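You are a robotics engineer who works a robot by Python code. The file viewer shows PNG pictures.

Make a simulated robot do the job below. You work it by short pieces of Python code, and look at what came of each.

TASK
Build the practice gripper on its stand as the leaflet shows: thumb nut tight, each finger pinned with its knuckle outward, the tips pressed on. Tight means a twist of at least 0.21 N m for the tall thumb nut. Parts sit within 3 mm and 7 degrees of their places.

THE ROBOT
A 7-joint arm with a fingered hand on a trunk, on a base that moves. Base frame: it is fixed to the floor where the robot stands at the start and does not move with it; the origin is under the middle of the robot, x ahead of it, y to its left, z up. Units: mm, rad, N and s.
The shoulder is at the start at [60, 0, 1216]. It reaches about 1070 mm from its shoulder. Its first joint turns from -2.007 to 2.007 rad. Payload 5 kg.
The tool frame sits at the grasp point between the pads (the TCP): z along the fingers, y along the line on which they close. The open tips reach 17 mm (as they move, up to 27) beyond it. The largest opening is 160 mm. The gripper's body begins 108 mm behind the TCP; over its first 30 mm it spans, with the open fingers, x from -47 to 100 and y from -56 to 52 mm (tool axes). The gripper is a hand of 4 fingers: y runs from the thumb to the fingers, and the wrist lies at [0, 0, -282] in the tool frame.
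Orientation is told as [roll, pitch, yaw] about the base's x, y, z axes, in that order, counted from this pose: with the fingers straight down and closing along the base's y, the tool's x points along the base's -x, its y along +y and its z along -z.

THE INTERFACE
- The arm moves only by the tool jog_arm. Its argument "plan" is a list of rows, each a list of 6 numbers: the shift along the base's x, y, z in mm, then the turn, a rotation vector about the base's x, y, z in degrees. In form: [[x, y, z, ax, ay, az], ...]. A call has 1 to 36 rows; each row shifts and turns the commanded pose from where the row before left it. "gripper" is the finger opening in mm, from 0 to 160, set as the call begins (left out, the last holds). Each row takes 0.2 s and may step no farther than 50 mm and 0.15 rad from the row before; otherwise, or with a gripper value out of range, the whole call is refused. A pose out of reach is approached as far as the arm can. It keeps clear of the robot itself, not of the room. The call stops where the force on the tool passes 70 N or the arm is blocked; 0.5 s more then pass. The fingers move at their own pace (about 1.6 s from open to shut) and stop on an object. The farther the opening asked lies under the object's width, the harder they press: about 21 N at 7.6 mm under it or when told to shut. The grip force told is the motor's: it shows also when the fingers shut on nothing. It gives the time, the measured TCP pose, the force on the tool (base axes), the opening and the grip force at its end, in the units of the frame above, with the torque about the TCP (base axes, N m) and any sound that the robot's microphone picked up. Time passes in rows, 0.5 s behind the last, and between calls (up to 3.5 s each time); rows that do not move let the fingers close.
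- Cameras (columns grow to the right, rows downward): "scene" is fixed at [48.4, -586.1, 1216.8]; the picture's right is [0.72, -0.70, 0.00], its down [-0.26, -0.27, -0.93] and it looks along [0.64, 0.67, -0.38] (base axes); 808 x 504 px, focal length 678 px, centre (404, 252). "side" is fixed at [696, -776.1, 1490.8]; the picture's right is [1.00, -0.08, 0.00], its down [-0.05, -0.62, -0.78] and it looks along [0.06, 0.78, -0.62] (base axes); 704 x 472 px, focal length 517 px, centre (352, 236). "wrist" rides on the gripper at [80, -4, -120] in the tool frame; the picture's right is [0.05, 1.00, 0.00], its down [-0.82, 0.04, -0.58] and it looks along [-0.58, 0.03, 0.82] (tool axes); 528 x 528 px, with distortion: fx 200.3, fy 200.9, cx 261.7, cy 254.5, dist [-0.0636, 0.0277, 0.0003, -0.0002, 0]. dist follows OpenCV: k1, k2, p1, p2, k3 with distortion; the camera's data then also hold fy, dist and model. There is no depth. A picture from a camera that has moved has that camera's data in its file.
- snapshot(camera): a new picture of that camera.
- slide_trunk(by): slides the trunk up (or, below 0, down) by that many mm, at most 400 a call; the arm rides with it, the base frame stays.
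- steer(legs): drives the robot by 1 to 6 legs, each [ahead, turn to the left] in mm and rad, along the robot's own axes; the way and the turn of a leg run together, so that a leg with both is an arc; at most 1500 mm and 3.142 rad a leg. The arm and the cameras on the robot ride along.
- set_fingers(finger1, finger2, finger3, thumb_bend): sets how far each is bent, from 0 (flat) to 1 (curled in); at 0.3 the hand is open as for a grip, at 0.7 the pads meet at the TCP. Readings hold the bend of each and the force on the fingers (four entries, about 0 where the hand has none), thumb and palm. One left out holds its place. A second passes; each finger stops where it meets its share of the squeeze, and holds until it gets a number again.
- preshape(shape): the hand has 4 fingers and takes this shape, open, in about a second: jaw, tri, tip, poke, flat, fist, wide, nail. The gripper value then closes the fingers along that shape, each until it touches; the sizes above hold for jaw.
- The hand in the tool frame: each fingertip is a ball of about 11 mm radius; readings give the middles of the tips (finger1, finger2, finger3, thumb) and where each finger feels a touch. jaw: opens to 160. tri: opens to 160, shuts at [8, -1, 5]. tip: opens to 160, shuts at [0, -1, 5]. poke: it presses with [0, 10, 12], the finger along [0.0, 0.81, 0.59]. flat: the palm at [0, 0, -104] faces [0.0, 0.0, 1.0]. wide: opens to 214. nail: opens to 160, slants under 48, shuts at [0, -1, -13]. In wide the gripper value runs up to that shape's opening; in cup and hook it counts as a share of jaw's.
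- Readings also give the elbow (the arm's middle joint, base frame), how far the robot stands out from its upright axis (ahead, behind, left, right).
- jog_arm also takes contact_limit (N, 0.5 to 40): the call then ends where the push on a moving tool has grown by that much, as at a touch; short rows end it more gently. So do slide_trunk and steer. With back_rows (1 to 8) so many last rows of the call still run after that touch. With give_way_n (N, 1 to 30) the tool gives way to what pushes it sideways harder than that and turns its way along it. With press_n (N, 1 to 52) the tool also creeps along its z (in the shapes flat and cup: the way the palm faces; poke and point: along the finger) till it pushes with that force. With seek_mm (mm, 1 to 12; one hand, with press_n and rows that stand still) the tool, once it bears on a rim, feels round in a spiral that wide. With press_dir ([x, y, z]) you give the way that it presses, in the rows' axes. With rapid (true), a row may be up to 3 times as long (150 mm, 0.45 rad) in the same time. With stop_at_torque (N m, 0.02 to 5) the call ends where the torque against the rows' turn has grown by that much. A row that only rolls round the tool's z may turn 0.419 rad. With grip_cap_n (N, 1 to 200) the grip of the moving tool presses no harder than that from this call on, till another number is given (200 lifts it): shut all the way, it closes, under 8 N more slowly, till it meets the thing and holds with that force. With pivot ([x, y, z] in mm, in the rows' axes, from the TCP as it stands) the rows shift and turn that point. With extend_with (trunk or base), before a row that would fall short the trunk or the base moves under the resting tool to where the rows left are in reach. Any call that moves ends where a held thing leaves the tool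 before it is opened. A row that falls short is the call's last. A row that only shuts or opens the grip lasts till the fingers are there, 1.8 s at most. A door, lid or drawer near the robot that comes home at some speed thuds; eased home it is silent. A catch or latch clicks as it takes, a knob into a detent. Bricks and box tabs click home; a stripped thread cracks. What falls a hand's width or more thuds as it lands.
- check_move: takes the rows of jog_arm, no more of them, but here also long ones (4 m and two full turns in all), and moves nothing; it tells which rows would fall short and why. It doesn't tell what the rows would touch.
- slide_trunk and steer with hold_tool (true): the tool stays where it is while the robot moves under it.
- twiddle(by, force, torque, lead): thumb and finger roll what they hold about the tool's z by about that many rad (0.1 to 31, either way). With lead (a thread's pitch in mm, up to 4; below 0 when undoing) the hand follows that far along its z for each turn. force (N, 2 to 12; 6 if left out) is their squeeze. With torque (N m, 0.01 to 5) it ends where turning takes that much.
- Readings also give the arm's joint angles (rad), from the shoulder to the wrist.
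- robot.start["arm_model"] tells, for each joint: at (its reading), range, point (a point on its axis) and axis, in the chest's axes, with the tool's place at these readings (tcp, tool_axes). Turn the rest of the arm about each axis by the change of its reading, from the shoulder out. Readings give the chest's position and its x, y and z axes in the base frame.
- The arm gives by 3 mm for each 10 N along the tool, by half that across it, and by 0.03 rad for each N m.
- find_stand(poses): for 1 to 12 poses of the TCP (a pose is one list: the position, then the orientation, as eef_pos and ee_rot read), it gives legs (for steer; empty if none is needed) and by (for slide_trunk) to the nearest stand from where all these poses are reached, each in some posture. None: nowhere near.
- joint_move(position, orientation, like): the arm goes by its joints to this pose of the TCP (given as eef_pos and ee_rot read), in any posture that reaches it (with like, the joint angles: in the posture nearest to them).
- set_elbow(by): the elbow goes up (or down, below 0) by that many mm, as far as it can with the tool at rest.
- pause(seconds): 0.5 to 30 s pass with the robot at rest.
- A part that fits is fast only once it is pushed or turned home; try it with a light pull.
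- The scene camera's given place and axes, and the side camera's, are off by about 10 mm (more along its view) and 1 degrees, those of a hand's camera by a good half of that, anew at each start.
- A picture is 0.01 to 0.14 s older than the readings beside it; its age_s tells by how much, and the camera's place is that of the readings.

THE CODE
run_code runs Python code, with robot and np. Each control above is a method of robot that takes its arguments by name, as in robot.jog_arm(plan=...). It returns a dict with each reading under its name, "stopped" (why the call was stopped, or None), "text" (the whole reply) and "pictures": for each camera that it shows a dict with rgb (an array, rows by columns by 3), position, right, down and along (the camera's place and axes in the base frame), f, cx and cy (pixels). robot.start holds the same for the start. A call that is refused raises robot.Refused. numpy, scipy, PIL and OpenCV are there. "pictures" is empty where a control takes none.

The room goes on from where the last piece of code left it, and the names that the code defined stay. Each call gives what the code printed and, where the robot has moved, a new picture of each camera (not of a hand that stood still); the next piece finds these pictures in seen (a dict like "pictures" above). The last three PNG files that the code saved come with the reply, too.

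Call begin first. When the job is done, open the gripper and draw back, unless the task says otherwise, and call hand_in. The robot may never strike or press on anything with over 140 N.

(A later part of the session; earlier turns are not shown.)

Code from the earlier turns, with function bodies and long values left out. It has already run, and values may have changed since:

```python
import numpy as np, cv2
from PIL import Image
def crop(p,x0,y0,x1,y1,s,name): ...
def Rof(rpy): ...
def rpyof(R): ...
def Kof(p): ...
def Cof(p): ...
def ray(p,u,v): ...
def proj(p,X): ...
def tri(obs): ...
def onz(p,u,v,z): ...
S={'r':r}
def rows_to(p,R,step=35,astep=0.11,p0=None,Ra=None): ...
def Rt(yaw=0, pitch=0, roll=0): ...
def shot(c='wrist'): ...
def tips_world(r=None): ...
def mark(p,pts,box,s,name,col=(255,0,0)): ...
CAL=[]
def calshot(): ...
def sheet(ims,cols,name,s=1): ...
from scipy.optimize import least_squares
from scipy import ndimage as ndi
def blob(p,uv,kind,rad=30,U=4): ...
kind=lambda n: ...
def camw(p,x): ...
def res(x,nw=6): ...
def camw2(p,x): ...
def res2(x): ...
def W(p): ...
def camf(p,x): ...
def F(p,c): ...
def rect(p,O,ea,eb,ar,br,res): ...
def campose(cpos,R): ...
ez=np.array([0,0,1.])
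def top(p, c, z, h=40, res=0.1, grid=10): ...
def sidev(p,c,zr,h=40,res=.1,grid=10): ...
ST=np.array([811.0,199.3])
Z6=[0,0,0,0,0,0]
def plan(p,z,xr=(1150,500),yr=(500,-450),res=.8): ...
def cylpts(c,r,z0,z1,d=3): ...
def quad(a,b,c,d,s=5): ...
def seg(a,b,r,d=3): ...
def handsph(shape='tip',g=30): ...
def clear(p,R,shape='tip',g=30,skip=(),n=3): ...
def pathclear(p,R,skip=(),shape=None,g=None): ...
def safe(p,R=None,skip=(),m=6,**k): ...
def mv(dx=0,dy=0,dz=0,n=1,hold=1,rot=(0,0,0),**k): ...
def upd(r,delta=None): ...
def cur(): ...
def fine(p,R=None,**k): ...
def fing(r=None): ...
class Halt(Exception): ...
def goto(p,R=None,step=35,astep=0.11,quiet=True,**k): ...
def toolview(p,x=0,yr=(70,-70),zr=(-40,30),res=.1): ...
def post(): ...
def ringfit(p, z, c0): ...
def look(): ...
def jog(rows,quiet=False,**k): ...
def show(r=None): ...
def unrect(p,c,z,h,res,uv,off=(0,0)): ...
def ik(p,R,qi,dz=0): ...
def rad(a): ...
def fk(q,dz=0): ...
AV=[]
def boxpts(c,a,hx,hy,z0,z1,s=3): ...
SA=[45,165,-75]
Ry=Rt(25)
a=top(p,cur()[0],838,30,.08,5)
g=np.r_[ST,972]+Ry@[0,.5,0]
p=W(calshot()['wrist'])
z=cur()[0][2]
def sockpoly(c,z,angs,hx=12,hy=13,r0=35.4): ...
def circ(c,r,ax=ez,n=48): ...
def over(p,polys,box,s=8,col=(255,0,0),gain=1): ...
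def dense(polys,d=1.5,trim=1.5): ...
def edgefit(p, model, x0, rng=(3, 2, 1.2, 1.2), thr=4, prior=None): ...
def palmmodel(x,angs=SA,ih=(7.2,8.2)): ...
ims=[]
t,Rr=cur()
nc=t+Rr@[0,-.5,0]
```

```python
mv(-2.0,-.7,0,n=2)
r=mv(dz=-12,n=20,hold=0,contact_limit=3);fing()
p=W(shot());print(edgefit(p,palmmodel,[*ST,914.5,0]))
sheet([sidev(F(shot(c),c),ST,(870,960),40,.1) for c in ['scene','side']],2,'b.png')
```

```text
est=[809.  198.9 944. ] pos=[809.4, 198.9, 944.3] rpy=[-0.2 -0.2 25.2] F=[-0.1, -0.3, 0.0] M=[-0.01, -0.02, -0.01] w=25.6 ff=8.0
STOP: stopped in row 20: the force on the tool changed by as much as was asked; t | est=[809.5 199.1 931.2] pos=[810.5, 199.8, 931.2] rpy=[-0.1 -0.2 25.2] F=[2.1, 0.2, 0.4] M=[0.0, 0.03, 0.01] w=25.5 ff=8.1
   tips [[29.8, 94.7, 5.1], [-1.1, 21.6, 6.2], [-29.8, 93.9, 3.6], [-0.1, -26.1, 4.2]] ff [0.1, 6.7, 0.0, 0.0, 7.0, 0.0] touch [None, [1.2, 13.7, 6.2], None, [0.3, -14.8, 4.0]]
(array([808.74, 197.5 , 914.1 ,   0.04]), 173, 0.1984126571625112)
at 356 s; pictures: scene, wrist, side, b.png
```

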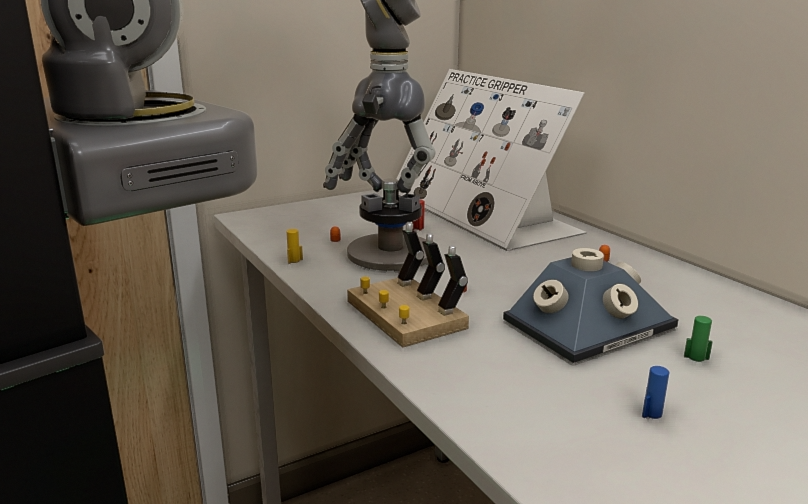

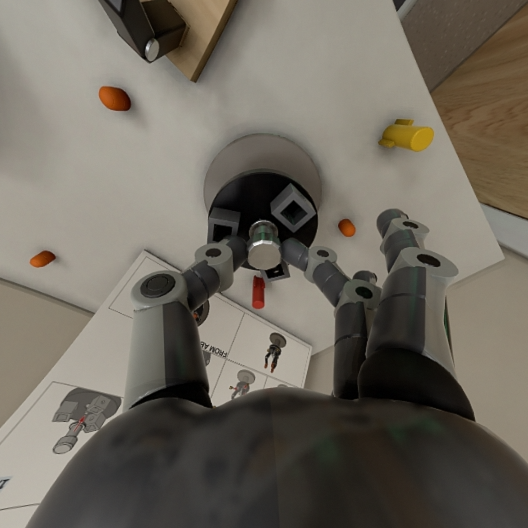

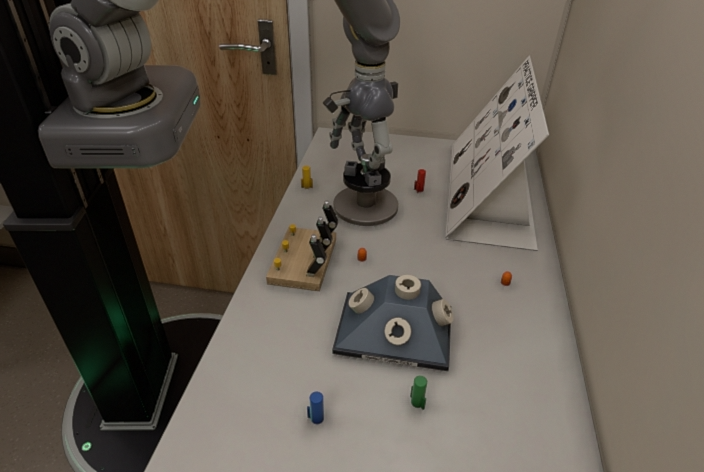

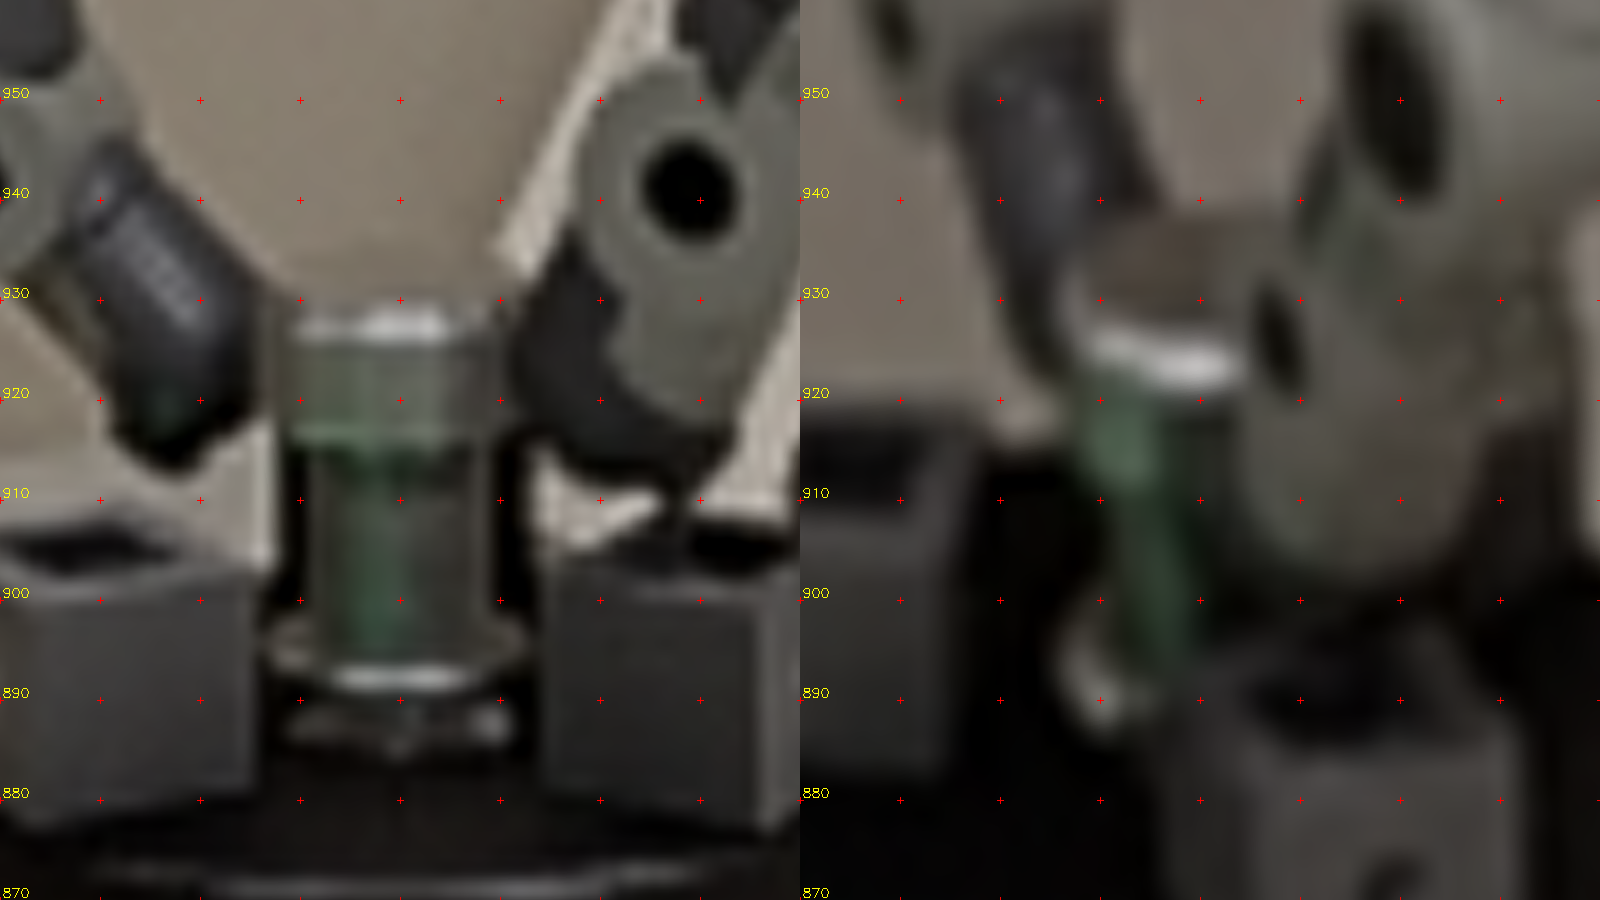

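```python
def nutpics(name='b.png',extra=[]):
    sheet(extra+[sidev(F(shot('scene'),'scene'),ST,(875,950),35,.1,5)],len(extra)+1,name)
a0=sidev(F(shot('scene'),'scene'),ST,(875,950),35,.1,5)
mv(0.4,0,0.6,quiet=True)
jog([Z6]*3,gripper=40)
mv(dz=14,n=4)
a1=sidev(F(shot('scene'),'scene'),ST,(875,950),35,.1,5)
Ry=Rt(-45)
goto([810.5,199.3,946],Ry)
p=W(calshot()['wrist']);x,n,e=edgefit(p,palmmodel,[*ST,914.5,0]);print(x,n,e);show()
nc=np.r_[x[0],x[1]+.6,0]
Image.fromarray(over(p,[circ(nc+[0,0,x[2]+20],12.7),circ(nc+[0,0,x[2]+18.3],14.4),circ(nc+[0,0,x[2]-17],13)],(225,195,300,270),10)).save('a.png')
sheet([a0,a1],2,'b.png')
```

```text
est=[810.3 199.  931.8] pos=[811.3, 197.8, 932.0] rpy=[-0.2 -0.2 25. ] F=[0.77, 0.48, -0.56] M=[0.02, 0.03, -0.03] w=40.3 ff=0.1
est=[809.7 198.7 945.8] pos=[807.9, 197.8, 945.9] rpy=[-0.2 -0.2 25. ] F=[0.6, -0.7, -0.1] M=[0.0, -0.01, 0.01] w=40.3 ff=0.1
[809.28 198.86 914.06   0.36] 180 0.10754345480922252
est=[810.7 199.5 945.7] pos=[811.4, 200.1, 944.8] rpy=[  0.   -0.3 -44.7] F=[-0.24, 0.34, -0.41] M=[-0.01, 0.01, -0.02] w=40.3 ff=0.1
at 363 s; pictures: scene, wrist, side, a.png, b.png
```

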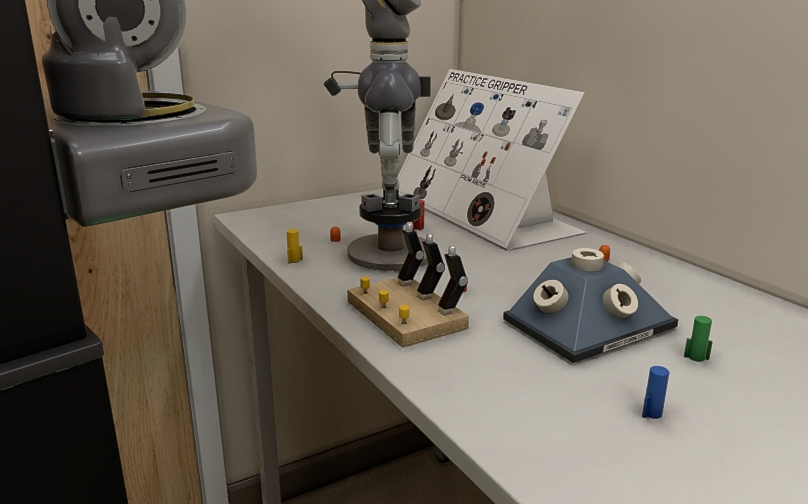

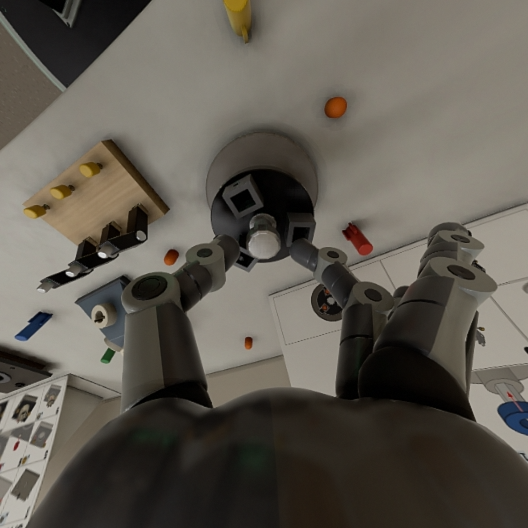

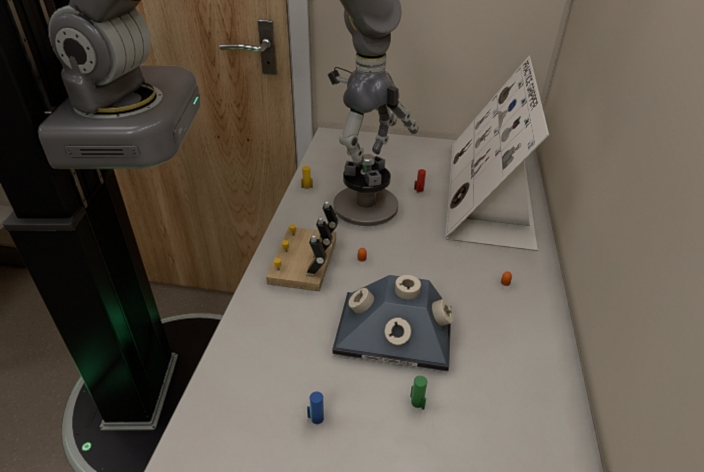

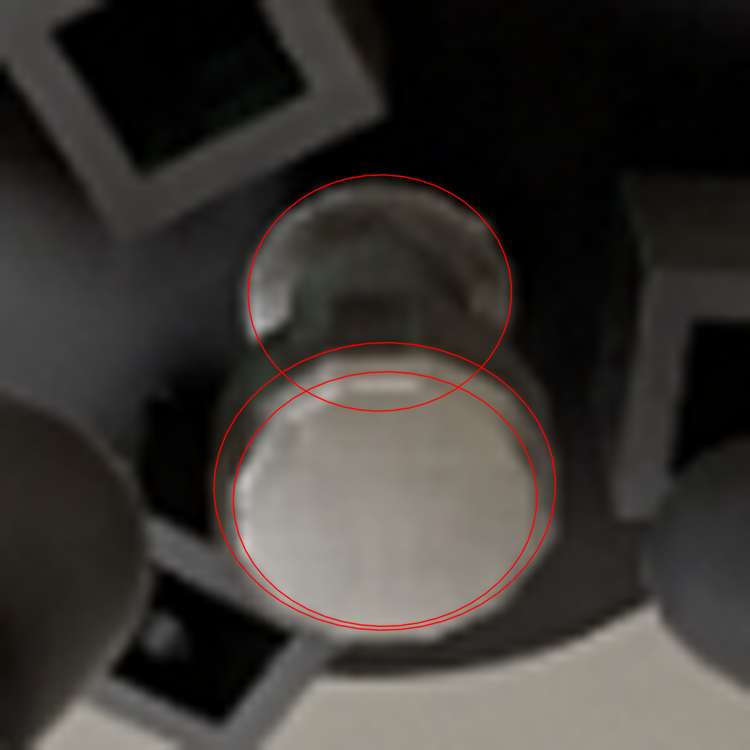

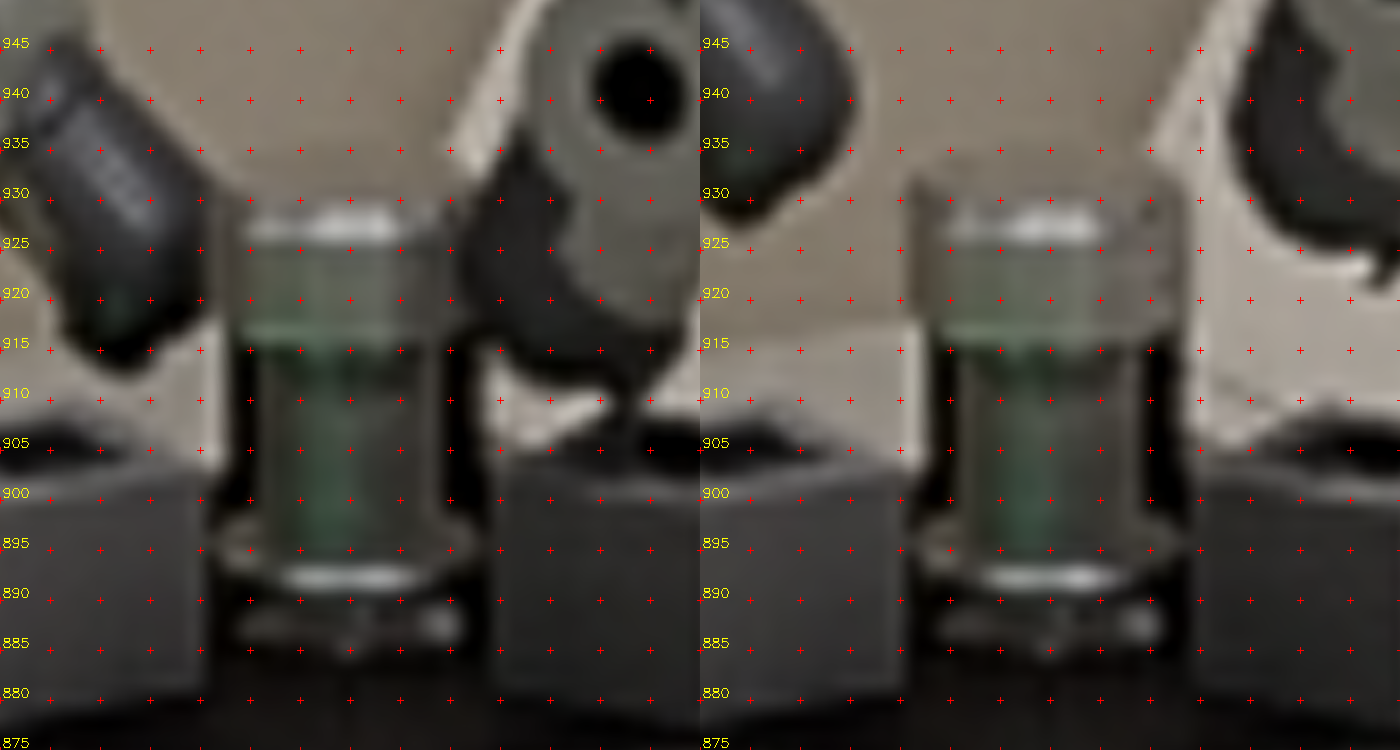

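```python
fine([810.3,199.3,939],Ry,gripper=33)
r=mv(dz=-9,n=15,hold=0,contact_limit=3);fing()
mv(dz=1.2)
r=upd(robot.twiddle(by=6.3,force=6,torque=0.12));print(r['text'])
a1=sidev(F(shot('scene'),'scene'),ST,(875,950),35,.1,5);sheet([a0,a1],2,'b.png')
```

```text
est=[810.6 199.7 930.2] pos=[810.5, 200.2, 930.5] rpy=[ -0.2   0.2 -45.2] F=[-1.0, -0.1, 0.8] M=[-0.01, -0.03, -0.04] w=33.1 ff=0.0
   tips [[29.6, 124.2, -14.5], [0.1, 26.0, 5.8], [-29.9, 124.8, -15.8], [0.4, -28.3, 4.3]] ff [0.0, 1.3, 0.1, 0.0, 0.0, 0.0] touch [None, [-2.2, 25.3, 18.2], None, None]
est=[810.1 199.6 931.3] pos=[809.0, 199.6, 931.1] rpy=[ -0.1   0.2 -45.2] F=[0.0, 0.2, 0.0] M=[-0.02, -0.01, 0.01] w=33.7 ff=0.0
clock: 388.7
eef_pos: [811.1, 199.6, 930.8]
ee_rot: [-0.001, -0.005, 2.338]
force: [1.8, -0.2, -0.6]
mean force: [-0.11, -0.33, 0.32]
moment: [-0.01, 0.01, 0.03]
width: 35.9
finger_force: 0.0
shape: tip
bend: [0.01, 0.61, 0.02, 0.61]
finger forces: [0.0, 0.0, 0.0, 0.1, 0.0, 0.0]
fingertips: [[30.3, 124.2, -13.4], [-0.5, 28.6, 6.0], [-30.1, 123.8, -14.8], [0.3, -30.8, 3.8]]
joint angles: [-1.063, 0.82, -1.012, 2.082, 0.735, 0.979, 1.494]
elbow: [542.1, 350.0, 1461.9]
trunk travel left (down, up): [-822.0, 168.0]
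robot x, y, heading: [294.3, 117.7, -0.054]
stands out: [598.0, 302.0, 345.0, 345.0]
chest position: [297.3, 116.5, 1212.6]
chest axes: [[0.9986, -0.0532, -0.0001], [0.0532, 0.9986, -0.0002], [0.0001, 0.0002, 1.0]]
fingers rolled: 6.301
strokes: 3
at 389 s; pictures: scene, wrist, side, b.png
```

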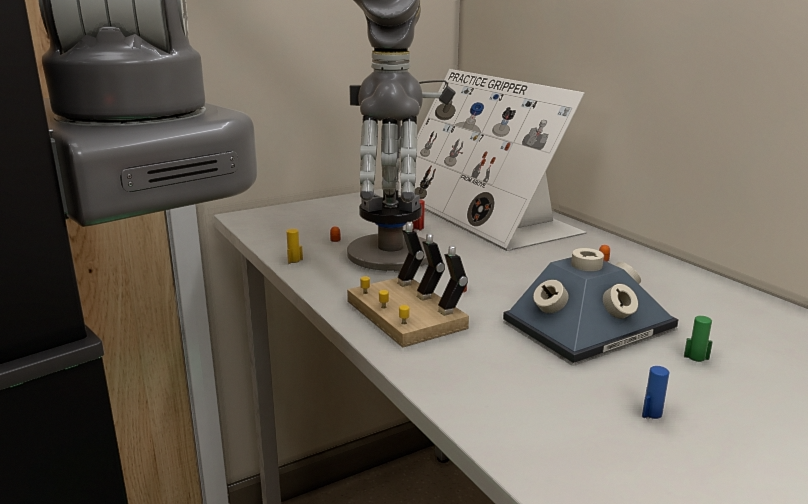

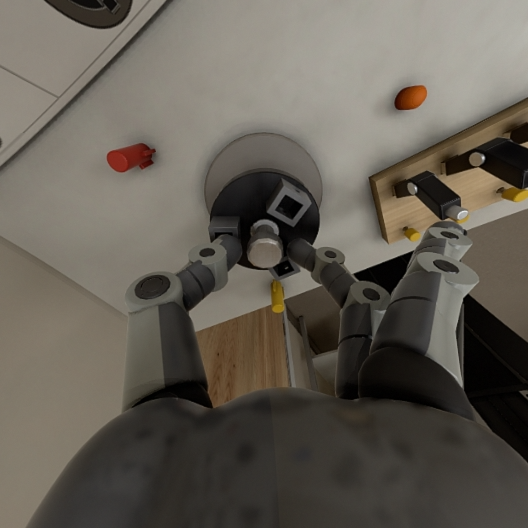

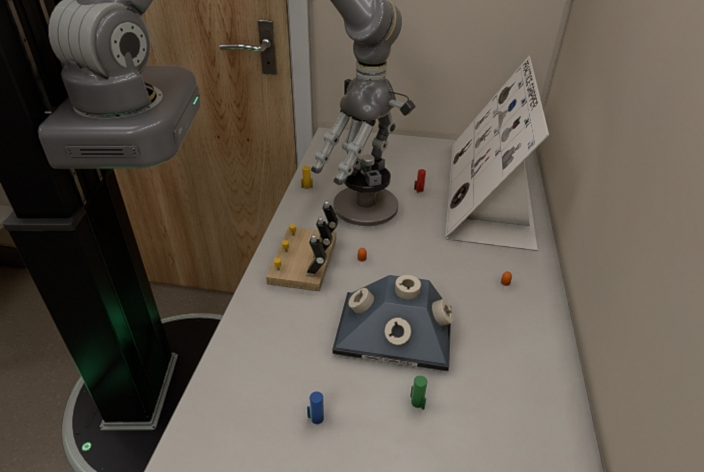

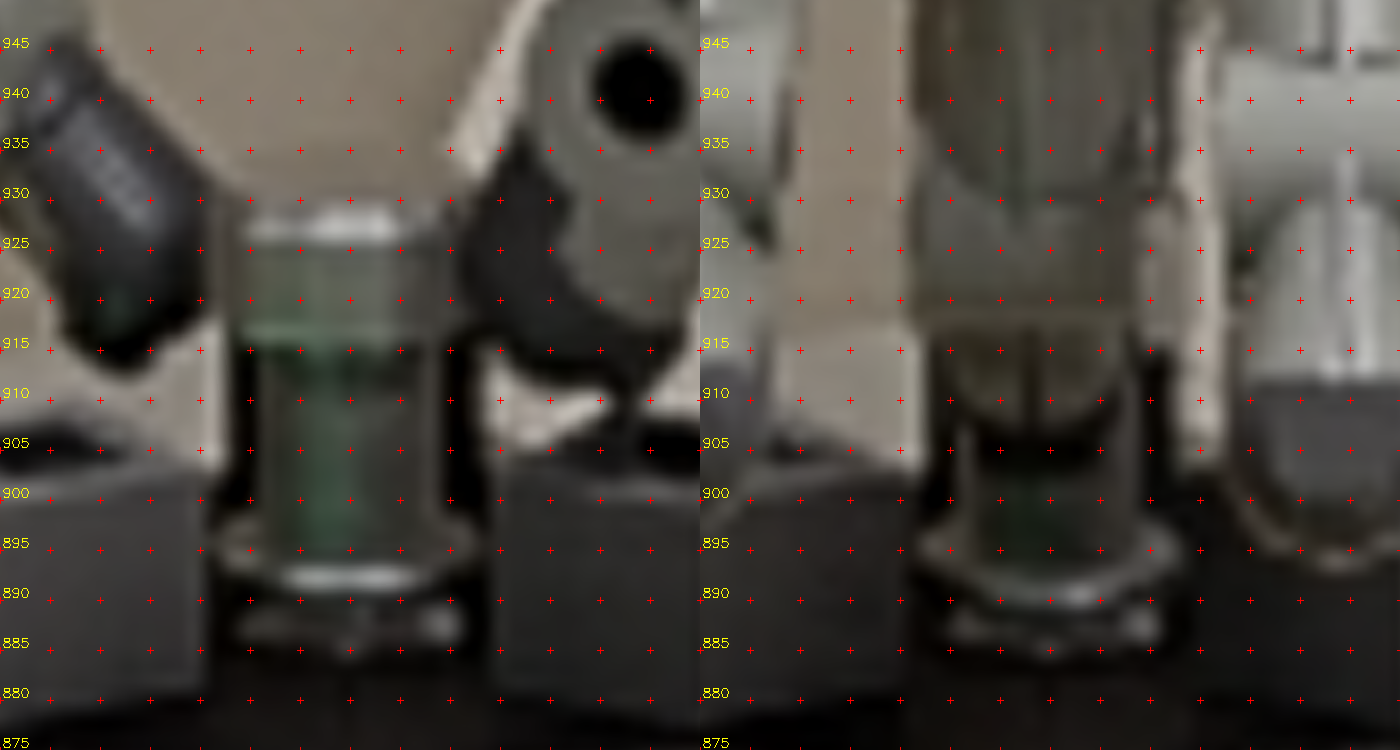

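```python
S['p']=np.array([810.5,199.6,931.0])
def spin(deg,step=11,dz=0,**k):
    n=int(np.ceil(abs(deg)/step));return jog([[0,0,dz/n,0,0,deg/n]]*n,**k)
def yawnow(): return np.degrees(S['r']['ee_rot'][2])
def nutview(): return sidev(F(shot('scene'),'scene'),ST,(875,950),35,.1,5)
mv(dz=5,gripper=40,quiet=True)
spin(266,step=15);post()
fine([810.4,199.4,931.8],Rt(40))
v=[nutview()]
jog([Z6]*6,gripper=20,grip_cap_n=7);fing()
r=spin(-250,step=10,stop_at_torque=.09);fing();post()
v.append(nutview());sheet(v,2,'b.png')
```

```text
est=[810.3 198.8 935.9] pos=[809.8, 197.7, 935.9] rpy=[-0.5 -0.2 39.9] F=[0.2, -0.3, 0.6] M=[0.01, 0.0, 0.01] w=39.3 ff=0.0
  q [-0.127, 0.506, 0.131, 2.094, -0.295, 0.628, -2.126] elbow [575.6, 134.5, 1533.5] chest z 1213.1
est=[811.  199.7 932.2] pos=[812.0, 200.1, 932.6] rpy=[ 0.2 -0.1 39.9] F=[-0.13, 0.2, -0.06] M=[-0.02, -0.03, 0.01] w=26.7 ff=7.2
   tips [[30.4, 97.5, 3.2], [-0.3, 23.2, 6.2], [-30.4, 97.8, 3.1], [0.4, -24.5, 4.1]] ff [0.0, 5.7, 0.1, 0.1, 5.4, 0.0] touch [None, [0.7, 14.8, 5.5], None, [0.5, -15.5, 3.9]]
est=[811.1 199.6 932.2] pos=[811.9, 199.0, 932.0] rpy=[  0.3  -0.1 150.1] F=[-1.5, -0.3, -2.1] M=[-0.01, -0.03, 0.02] w=26.2 ff=7.2
   tips [[29.7, 95.1, 4.1], [-0.3, 23.2, 6.2], [-29.6, 95.1, 3.6], [0.4, -24.5, 4.1]] ff [0.0, 5.6, 0.0, 0.0, 4.6, 0.0] touch [None, [0.2, 15.2, 6.3], None, [-0.7, -14.7, 4.1]]
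  q [-1.03, 0.78, -0.96, 2.079, 0.681, 0.932, 1.279] elbow [545.3, 334.3, 1470.0] chest z 1212.5
at 402 s; pictures: scene, wrist, side, b.png
```

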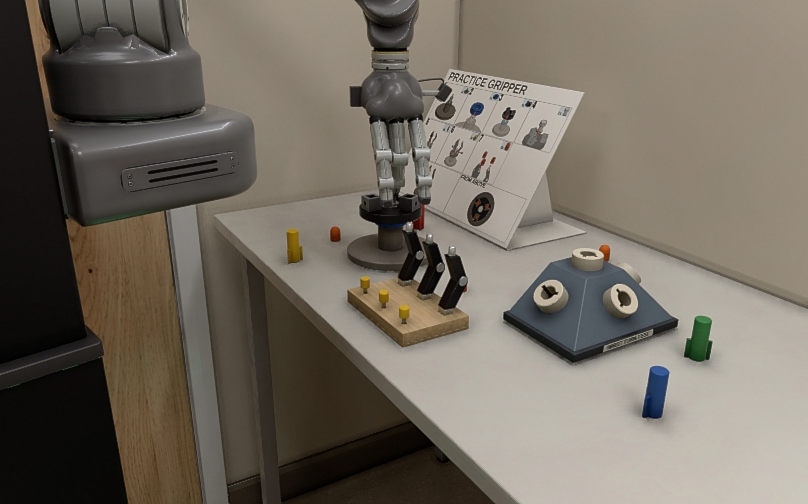

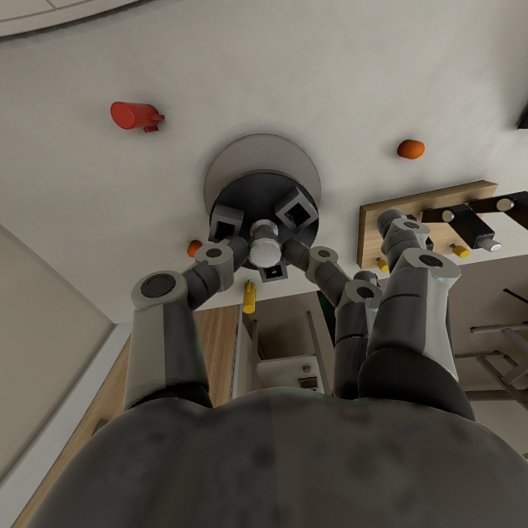

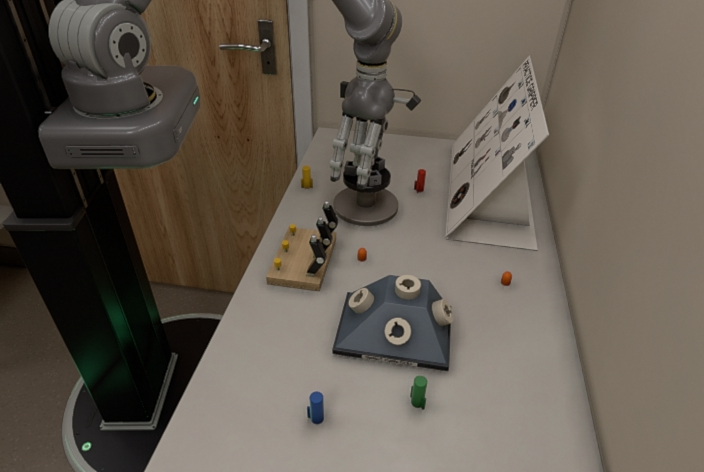

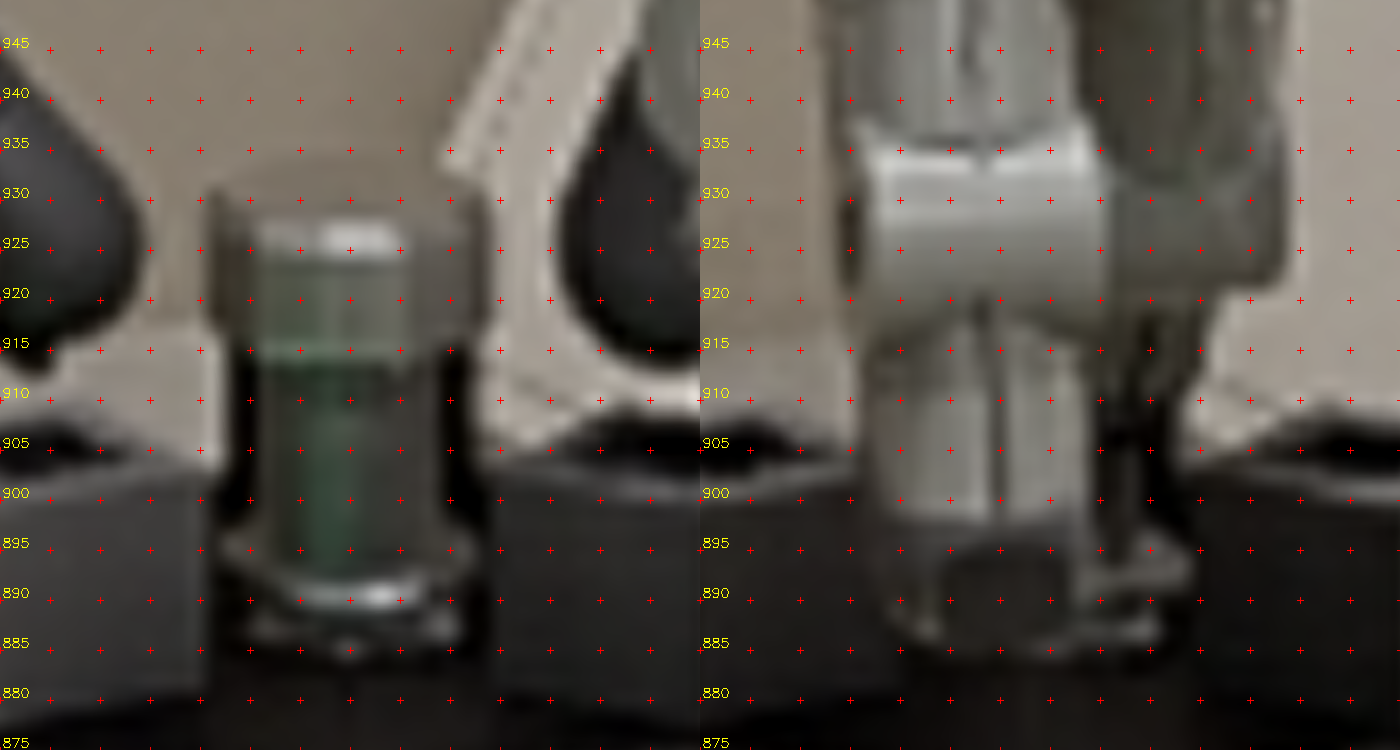

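```python
YW=-210.;v=[]
def stroke(z=931.8,cap=7,tq=.09,deg=250,start=40):
    global YW
    mv(dz=0,gripper=38,quiet=True);mv(dz=4,quiet=True)
    y=yawnow();y=y-360 if y>100 else y
    spin(start-y,step=15,quiet=True)
    fine([810.4,199.4,z],Rt(start));v.append(nutview())
    jog([Z6]*6,gripper=18,grip_cap_n=cap,quiet=True);fing()
    r=spin(-deg,step=10,dz=-.4,stop_at_torque=tq);fing()
    return r
for i in range(3):
    r=stroke()
    if r['stopped']: break
sheet(v,len(v),'b.png',.8)
```

```text
tips [[30.0, 96.0, 4.1], [0.1, 22.6, 6.4], [-29.5, 95.0, 4.1], [0.3, -26.2, 3.8]] ff [0.0, 5.7, 0.0, 0.1, 5.8, 0.1] touch [None, [-0.6, 14.2, 5.7], None, [0.0, -16.1, 3.9]]
est=[810.3 199.6 931.3] pos=[810.5, 200.1, 931.3] rpy=[ -0.1  -0.1 149.3] F=[1.5, -2.9, 0.8] M=[-0.02, -0.04, 0.04] w=25.9 ff=6.6
   tips [[29.8, 93.7, 4.5], [0.0, 22.7, 6.1], [-30.1, 93.8, 4.5], [-0.3, -25.0, 4.4]] ff [0.0, 6.7, 0.0, 0.1, 5.1, 0.1] touch [None, [-0.7, 15.1, 5.3], None, [0.3, -15.0, 4.2]]
   tips [[30.7, 99.7, 2.9], [-0.1, 23.4, 5.9], [-29.7, 100.1, 3.3], [0.4, -25.2, 4.0]] ff [0.0, 5.4, 0.0, 0.0, 7.7, 0.0] touch [None, [-0.1, 14.8, 5.4], None, [0.3, -15.2, 4.8]]
est=[810.5 199.  931.5] pos=[810.7, 198.0, 931.0] rpy=[  0.1   0.2 149.2] F=[1.8, 0.7, 0.5] M=[-0.01, -0.03, 0.06] w=23.6 ff=7.0
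   tips [[29.9, 96.6, 4.4], [-0.1, 23.4, 5.9], [-29.5, 98.1, 3.9], [0.4, -25.2, 4.0]] ff [0.1, 6.2, 0.0, 0.1, 7.0, 0.1] touch [None, [-0.3, 14.6, 6.3], None, [1.6, -15.1, 4.0]]
   tips [[29.8, 102.9, 2.0], [0.8, 22.1, 7.0], [-29.5, 98.9, 3.4], [0.1, -26.0, 3.9]] ff [0.0, 5.5, 0.0, 0.0, 7.2, 0.0] touch [None, [-1.0, 13.8, 6.0], None, [0.1, -15.8, 4.7]]
est=[810.5 199.6 931.6] pos=[811.2, 199.1, 932.2] rpy=[  0.1   0.2 149.3] F=[2.3, -2.0, 0.3] M=[-0.02, -0.02, 0.02] w=23.9 ff=7.1
   tips [[29.8, 102.9, 2.0], [-0.1, 23.1, 7.3], [-30.4, 98.3, 4.4], [0.8, -25.0, 5.1]] ff [0.0, 6.3, 0.0, 0.0, 6.7, 0.1] touch [None, [-1.2, 15.2, 6.1], None, [1.0, -15.0, 5.2]]
at 445 s; pictures: scene, wrist, side, b.png
```

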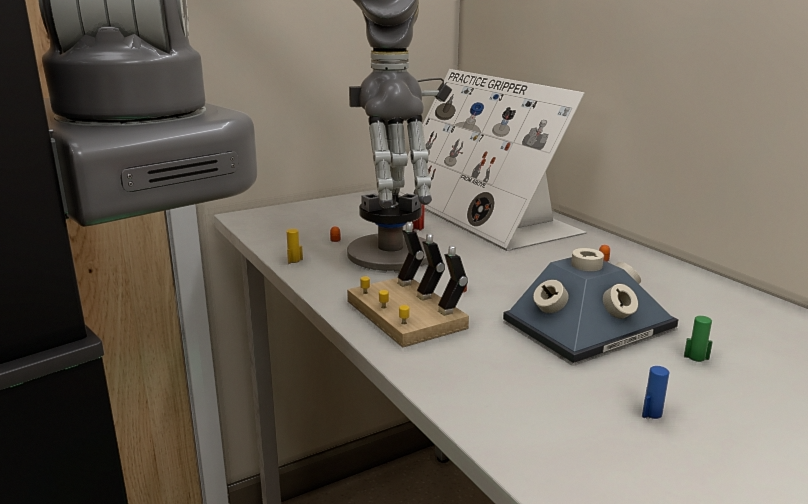

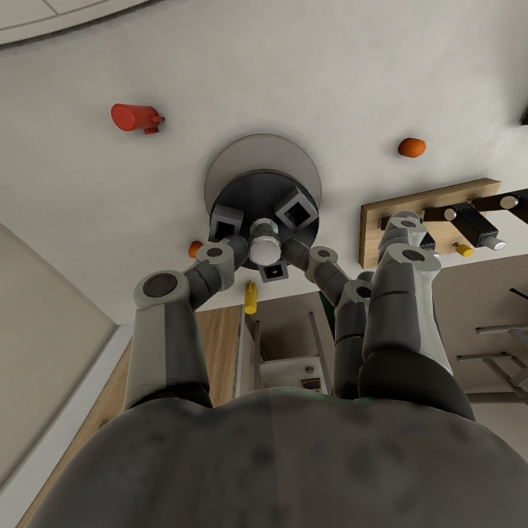

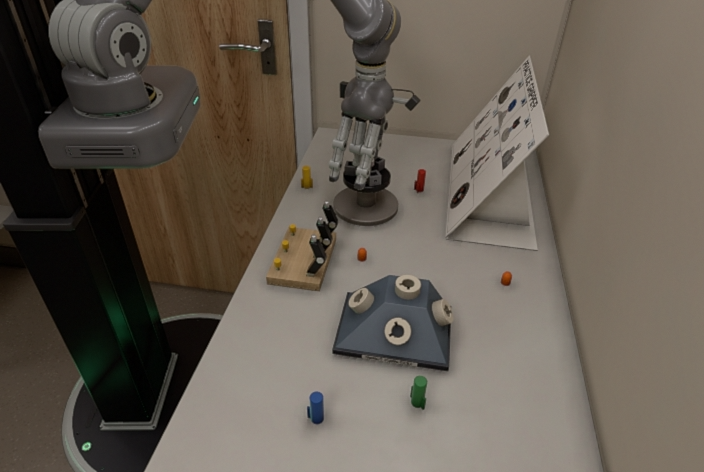

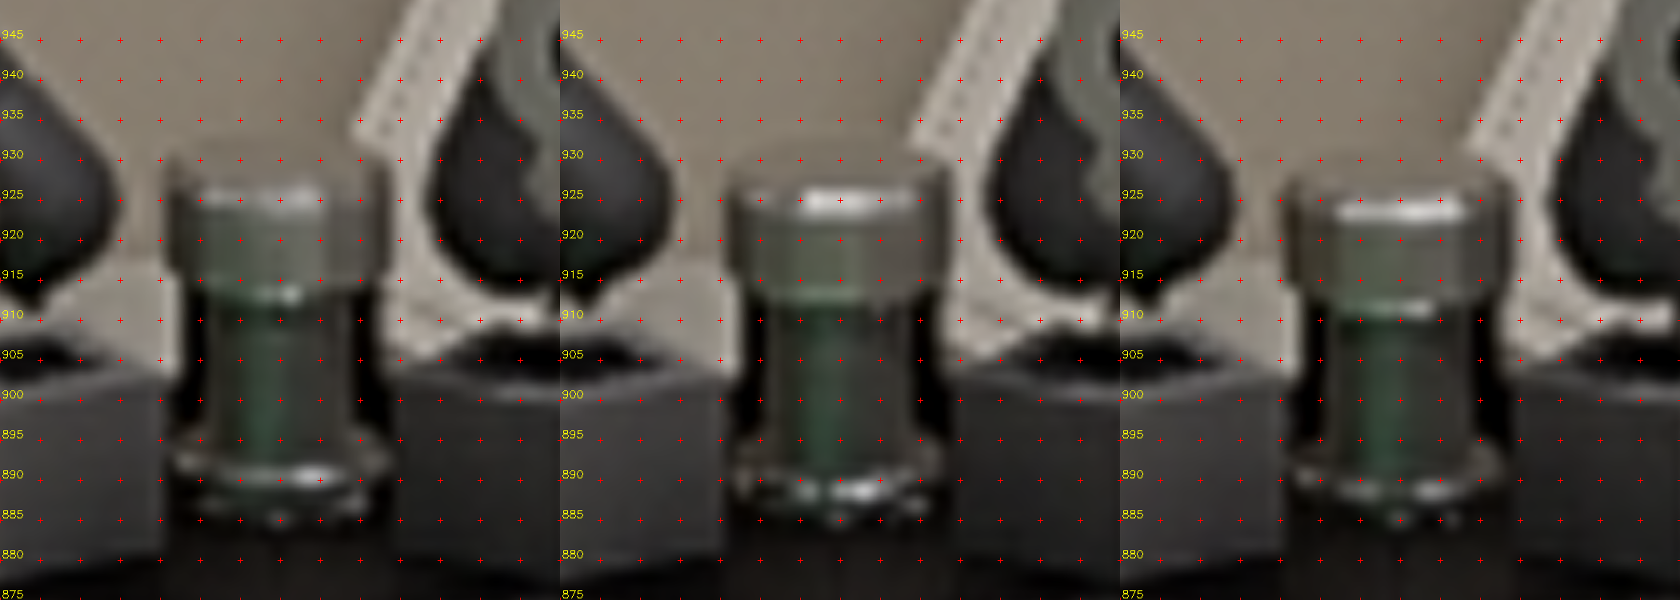

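```python
v=[]
for i in range(3):
    r=stroke()
    if r['stopped']: break
sheet(v,len(v),'b.png',.8)
```

```text
tips [[30.2, 96.7, 4.3], [-0.1, 23.3, 5.6], [-30.8, 98.6, 2.9], [-0.2, -26.1, 4.1]] ff [0.0, 4.9, 0.0, 0.1, 7.3, 0.0] touch [None, [-0.9, 14.2, 6.1], None, [-0.1, -16.2, 6.2]]
est=[811.  199.6 931.8] pos=[811.6, 200.0, 932.4] rpy=[  0.   -0.2 149.7] F=[0.8, -1.3, -0.1] M=[0.02, 0.03, 0.12] w=25.4 ff=7.0
   tips [[29.2, 94.6, 4.2], [-0.2, 24.2, 5.9], [-30.0, 98.0, 3.6], [-0.1, -24.4, 4.0]] ff [0.0, 6.6, 0.0, 0.0, 5.7, 0.0] touch [None, [0.3, 15.5, 6.6], None, [0.7, -13.9, 6.1]]
   tips [[30.4, 101.4, 3.0], [-0.1, 22.4, 5.9], [-30.3, 97.3, 2.8], [0.4, -25.7, 5.2]] ff [0.1, 5.5, 0.0, 0.0, 8.2, 0.0] touch [None, [-1.4, 13.5, 6.6], None, [-0.3, -15.7, 4.1]]
STOP: stopped in row 25: the torque grew by the amount asked; the commanded pose  | est=[809.7 199.8 931.6] pos=[809.0, 200.5, 931.6] rpy=[ -0.2  -0.2 150. ] F=[-0.9, 0.6, 0.5] M=[0.03, -0.03, 0.15] w=22.2 ff=7.3
   tips [[30.5, 102.1, 1.9], [0.1, 22.7, 7.0], [-30.0, 95.0, 4.3], [0.7, -24.7, 5.3]] ff [0.0, 7.7, 0.0, 0.0, 8.0, 0.0] touch [None, [0.9, 15.4, 7.2], None, [2.2, -15.1, 4.6]]
at 473 s; pictures: scene, wrist, side, b.png
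```

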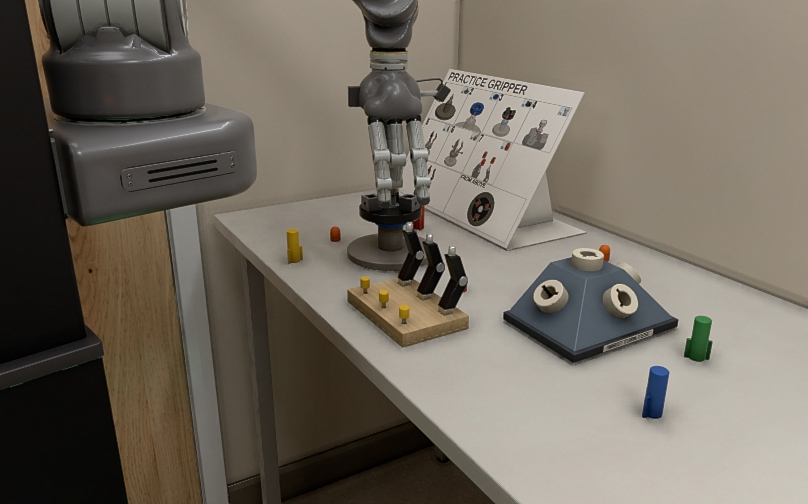

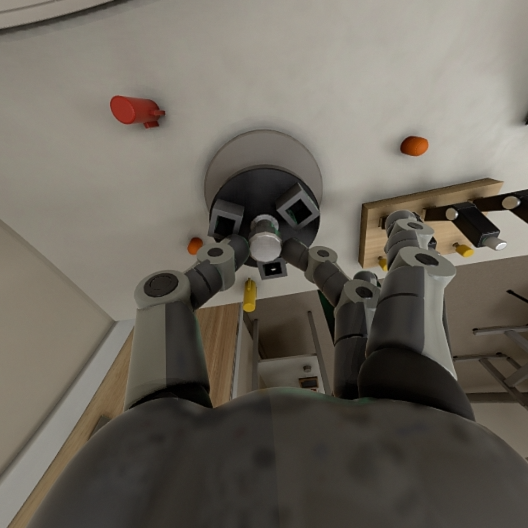

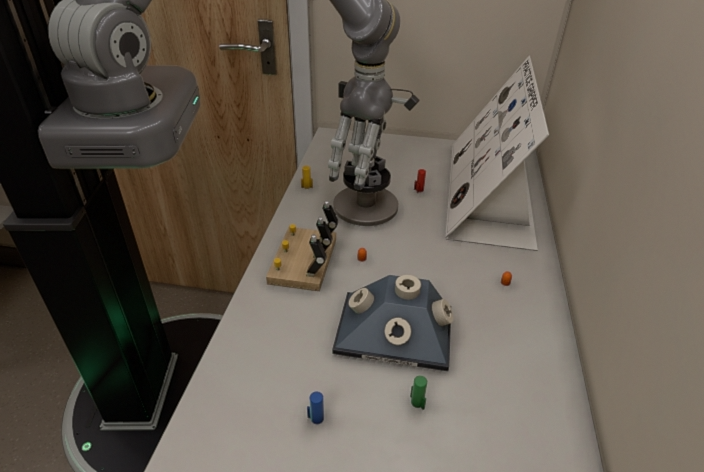

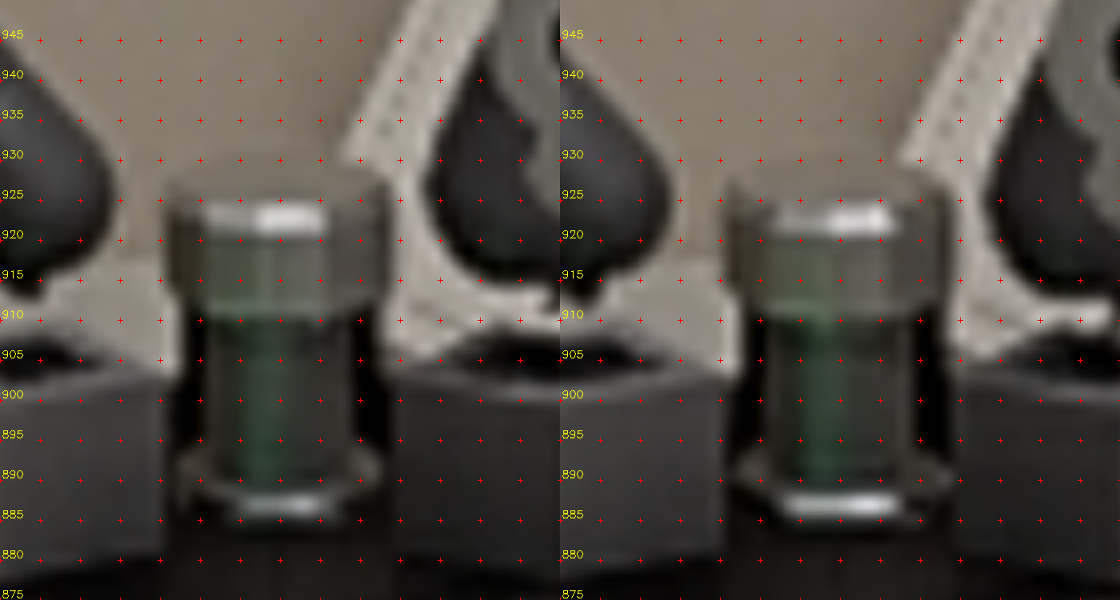

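```python
def meanM(n=8):
    M=[];Fs=[]
    for i in range(n):
        r=upd(robot.pause(seconds=0.5));M.append(r['moment']);Fs.append(r['mean force'])
    return np.mean(M,0),np.mean(Fs,0)
mv(dz=0,gripper=38,quiet=True);mv(dz=4,quiet=True)
spin(-25+210,step=15,quiet=True)
fine([810.4,199.4,931.6],Rt(-25))
M0,F0=meanM(10);print('zero',M0.round(3).tolist(),F0)
jog([Z6]*6,gripper=0,grip_cap_n=16);fing()
ims=[shot()['rgb'][205:285,225:305]]
for i in range(14):
    r=mv(rot=(0,0,-2.5),n=2,quiet=True);M,Fm=meanM(5)
    print(i,round(yawnow(),1),'Mz %.3f'%(M[2]),Fm,r['finger_force'],r['finger forces'],r.get('touch'),r['width'])
    if i%2: ims.append(shot()['rgb'][205:285,225:305])
    if M[2]>.27: break
sheet(ims,4,'a.png',5)
```

```text
zero [-0.01, -0.005, 0.003] [-0.04 -0.01  0.07]
est=[809.8 199.4 931.9] pos=[808.5, 200.2, 932.2] rpy=[ -0.3  -0.2 -25.2] F=[-0.36, 0.04, 0.07] M=[-0.01, 0.0, 0.0] w=25.5 ff=15.7
   tips [[29.8, 95.8, 3.9], [-0.2, 21.7, 6.0], [-29.8, 95.9, 3.4], [-0.5, -25.4, 3.7]] ff [0.1, 13.1, 0.0, 0.1, 13.5, 0.0] touch [None, [-1.2, 15.6, 5.9], None, [-0.9, -14.6, 4.7]]
0 -27.3 Mz 0.100 [-0.47 -0.23  0.05] 16.4 [0.0, 13.9, 0.1, 0.0, 12.9, 0.1] [None, [-0.4, 15.9, 6.3], None, [-0.9, -15.0, 5.0]] 25.5
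1 -29.6 Mz 0.184 [-2.45  1.1  -0.11] 15.8 [0.0, 14.2, 0.0, 0.0, 13.1, 0.1] [None, [-1.0, 15.2, 6.3], None, [-0.3, -15.1, 4.7]] 25.5
2 -32.3 Mz 0.180 [-1.22  0.38  0.08] 16.1 [0.0, 14.0, 0.0, 0.1, 12.5, 0.0] [None, [-0.8, 14.8, 5.5], None, [-0.9, -15.6, 5.4]] 25.8
3 -34.5 Mz 0.196 [-0.9  -0.68  0.11] 16.4 [0.0, 14.2, 0.0, 0.0, 14.2, 0.0] [None, [-1.2, 15.0, 6.9], None, [-1.4, -14.5, 4.7]] 25.6
4 -37.3 Mz 0.212 [-2.21  1.3   0.55] 15.9 [0.0, 14.8, 0.0, 0.0, 13.9, 0.0] [None, [-1.3, 15.1, 6.1], None, [-1.6, -15.3, 4.7]] 25.7
5 -39.4 Mz 0.224 [-2.19  1.65 -0.01] 16.1 [0.1, 14.5, 0.0, 0.1, 13.5, 0.0] [None, [-1.6, 15.7, 5.6], None, [-1.0, -15.7, 4.7]] 25.6
6 -42.1 Mz 0.208 [-2.    1.61  0.51] 15.8 [0.1, 14.7, 0.0, 0.0, 14.0, 0.0] [None, [-1.8, 15.1, 6.2], None, [-1.4, -14.8, 5.5]] 25.7
7 -44.9 Mz 0.180 [-1.58  1.06  0.12] 16.0 [0.0, 13.6, 0.0, 0.1, 14.5, 0.0] [None, [-0.2, 15.1, 6.0], None, [0.0, -15.4, 4.8]] 25.7
8 -47.4 Mz 0.226 [-0.01  0.43  0.31] 16.2 [0.0, 14.4, 0.1, 0.0, 14.3, 0.0] [None, [-0.1, 14.9, 6.5], None, [-0.4, -15.4, 5.2]] 25.6
9 -49.8 Mz 0.228 [-1.8   1.35  0.55] 15.7 [0.0, 14.4, 0.0, 0.1, 14.8, 0.0] [None, [0.3, 14.7, 6.1], None, [-0.1, -14.8, 4.9]] 25.6
10 -52.2 Mz 0.240 [-0.22 -0.35  0.05] 16.2 [0.1, 14.0, 0.1, 0.0, 14.6, 0.0] [None, [0.1, 14.6, 5.3], None, [-0.1, -15.3, 4.8]] 25.6
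11 -54.7 Mz 0.258 [1.68 1.7  0.56] 15.8 [0.0, 15.4, 0.1, 0.0, 13.7, 0.0] [None, [0.4, 15.3, 5.8], None, [0.5, -15.4, 5.4]] 25.6
12 -57.2 Mz 0.204 [-0.19  1.51  0.53] 16.2 [0.0, 15.7, 0.0, 0.0, 14.0, 0.0] [None, [-1.0, 15.4, 6.0], None, [-0.8, -14.4, 4.7]] 25.6
13 -59.4 Mz 0.188 [-1.76  2.15  0.22] 16.1 [0.1, 15.0, 0.1, 0.1, 13.8, 0.0] [None, [-1.9, 15.1, 6.3], None, [-2.0, -14.6, 4.9]] 25.6
at 532 s; pictures: scene, wrist, side, a.png
```

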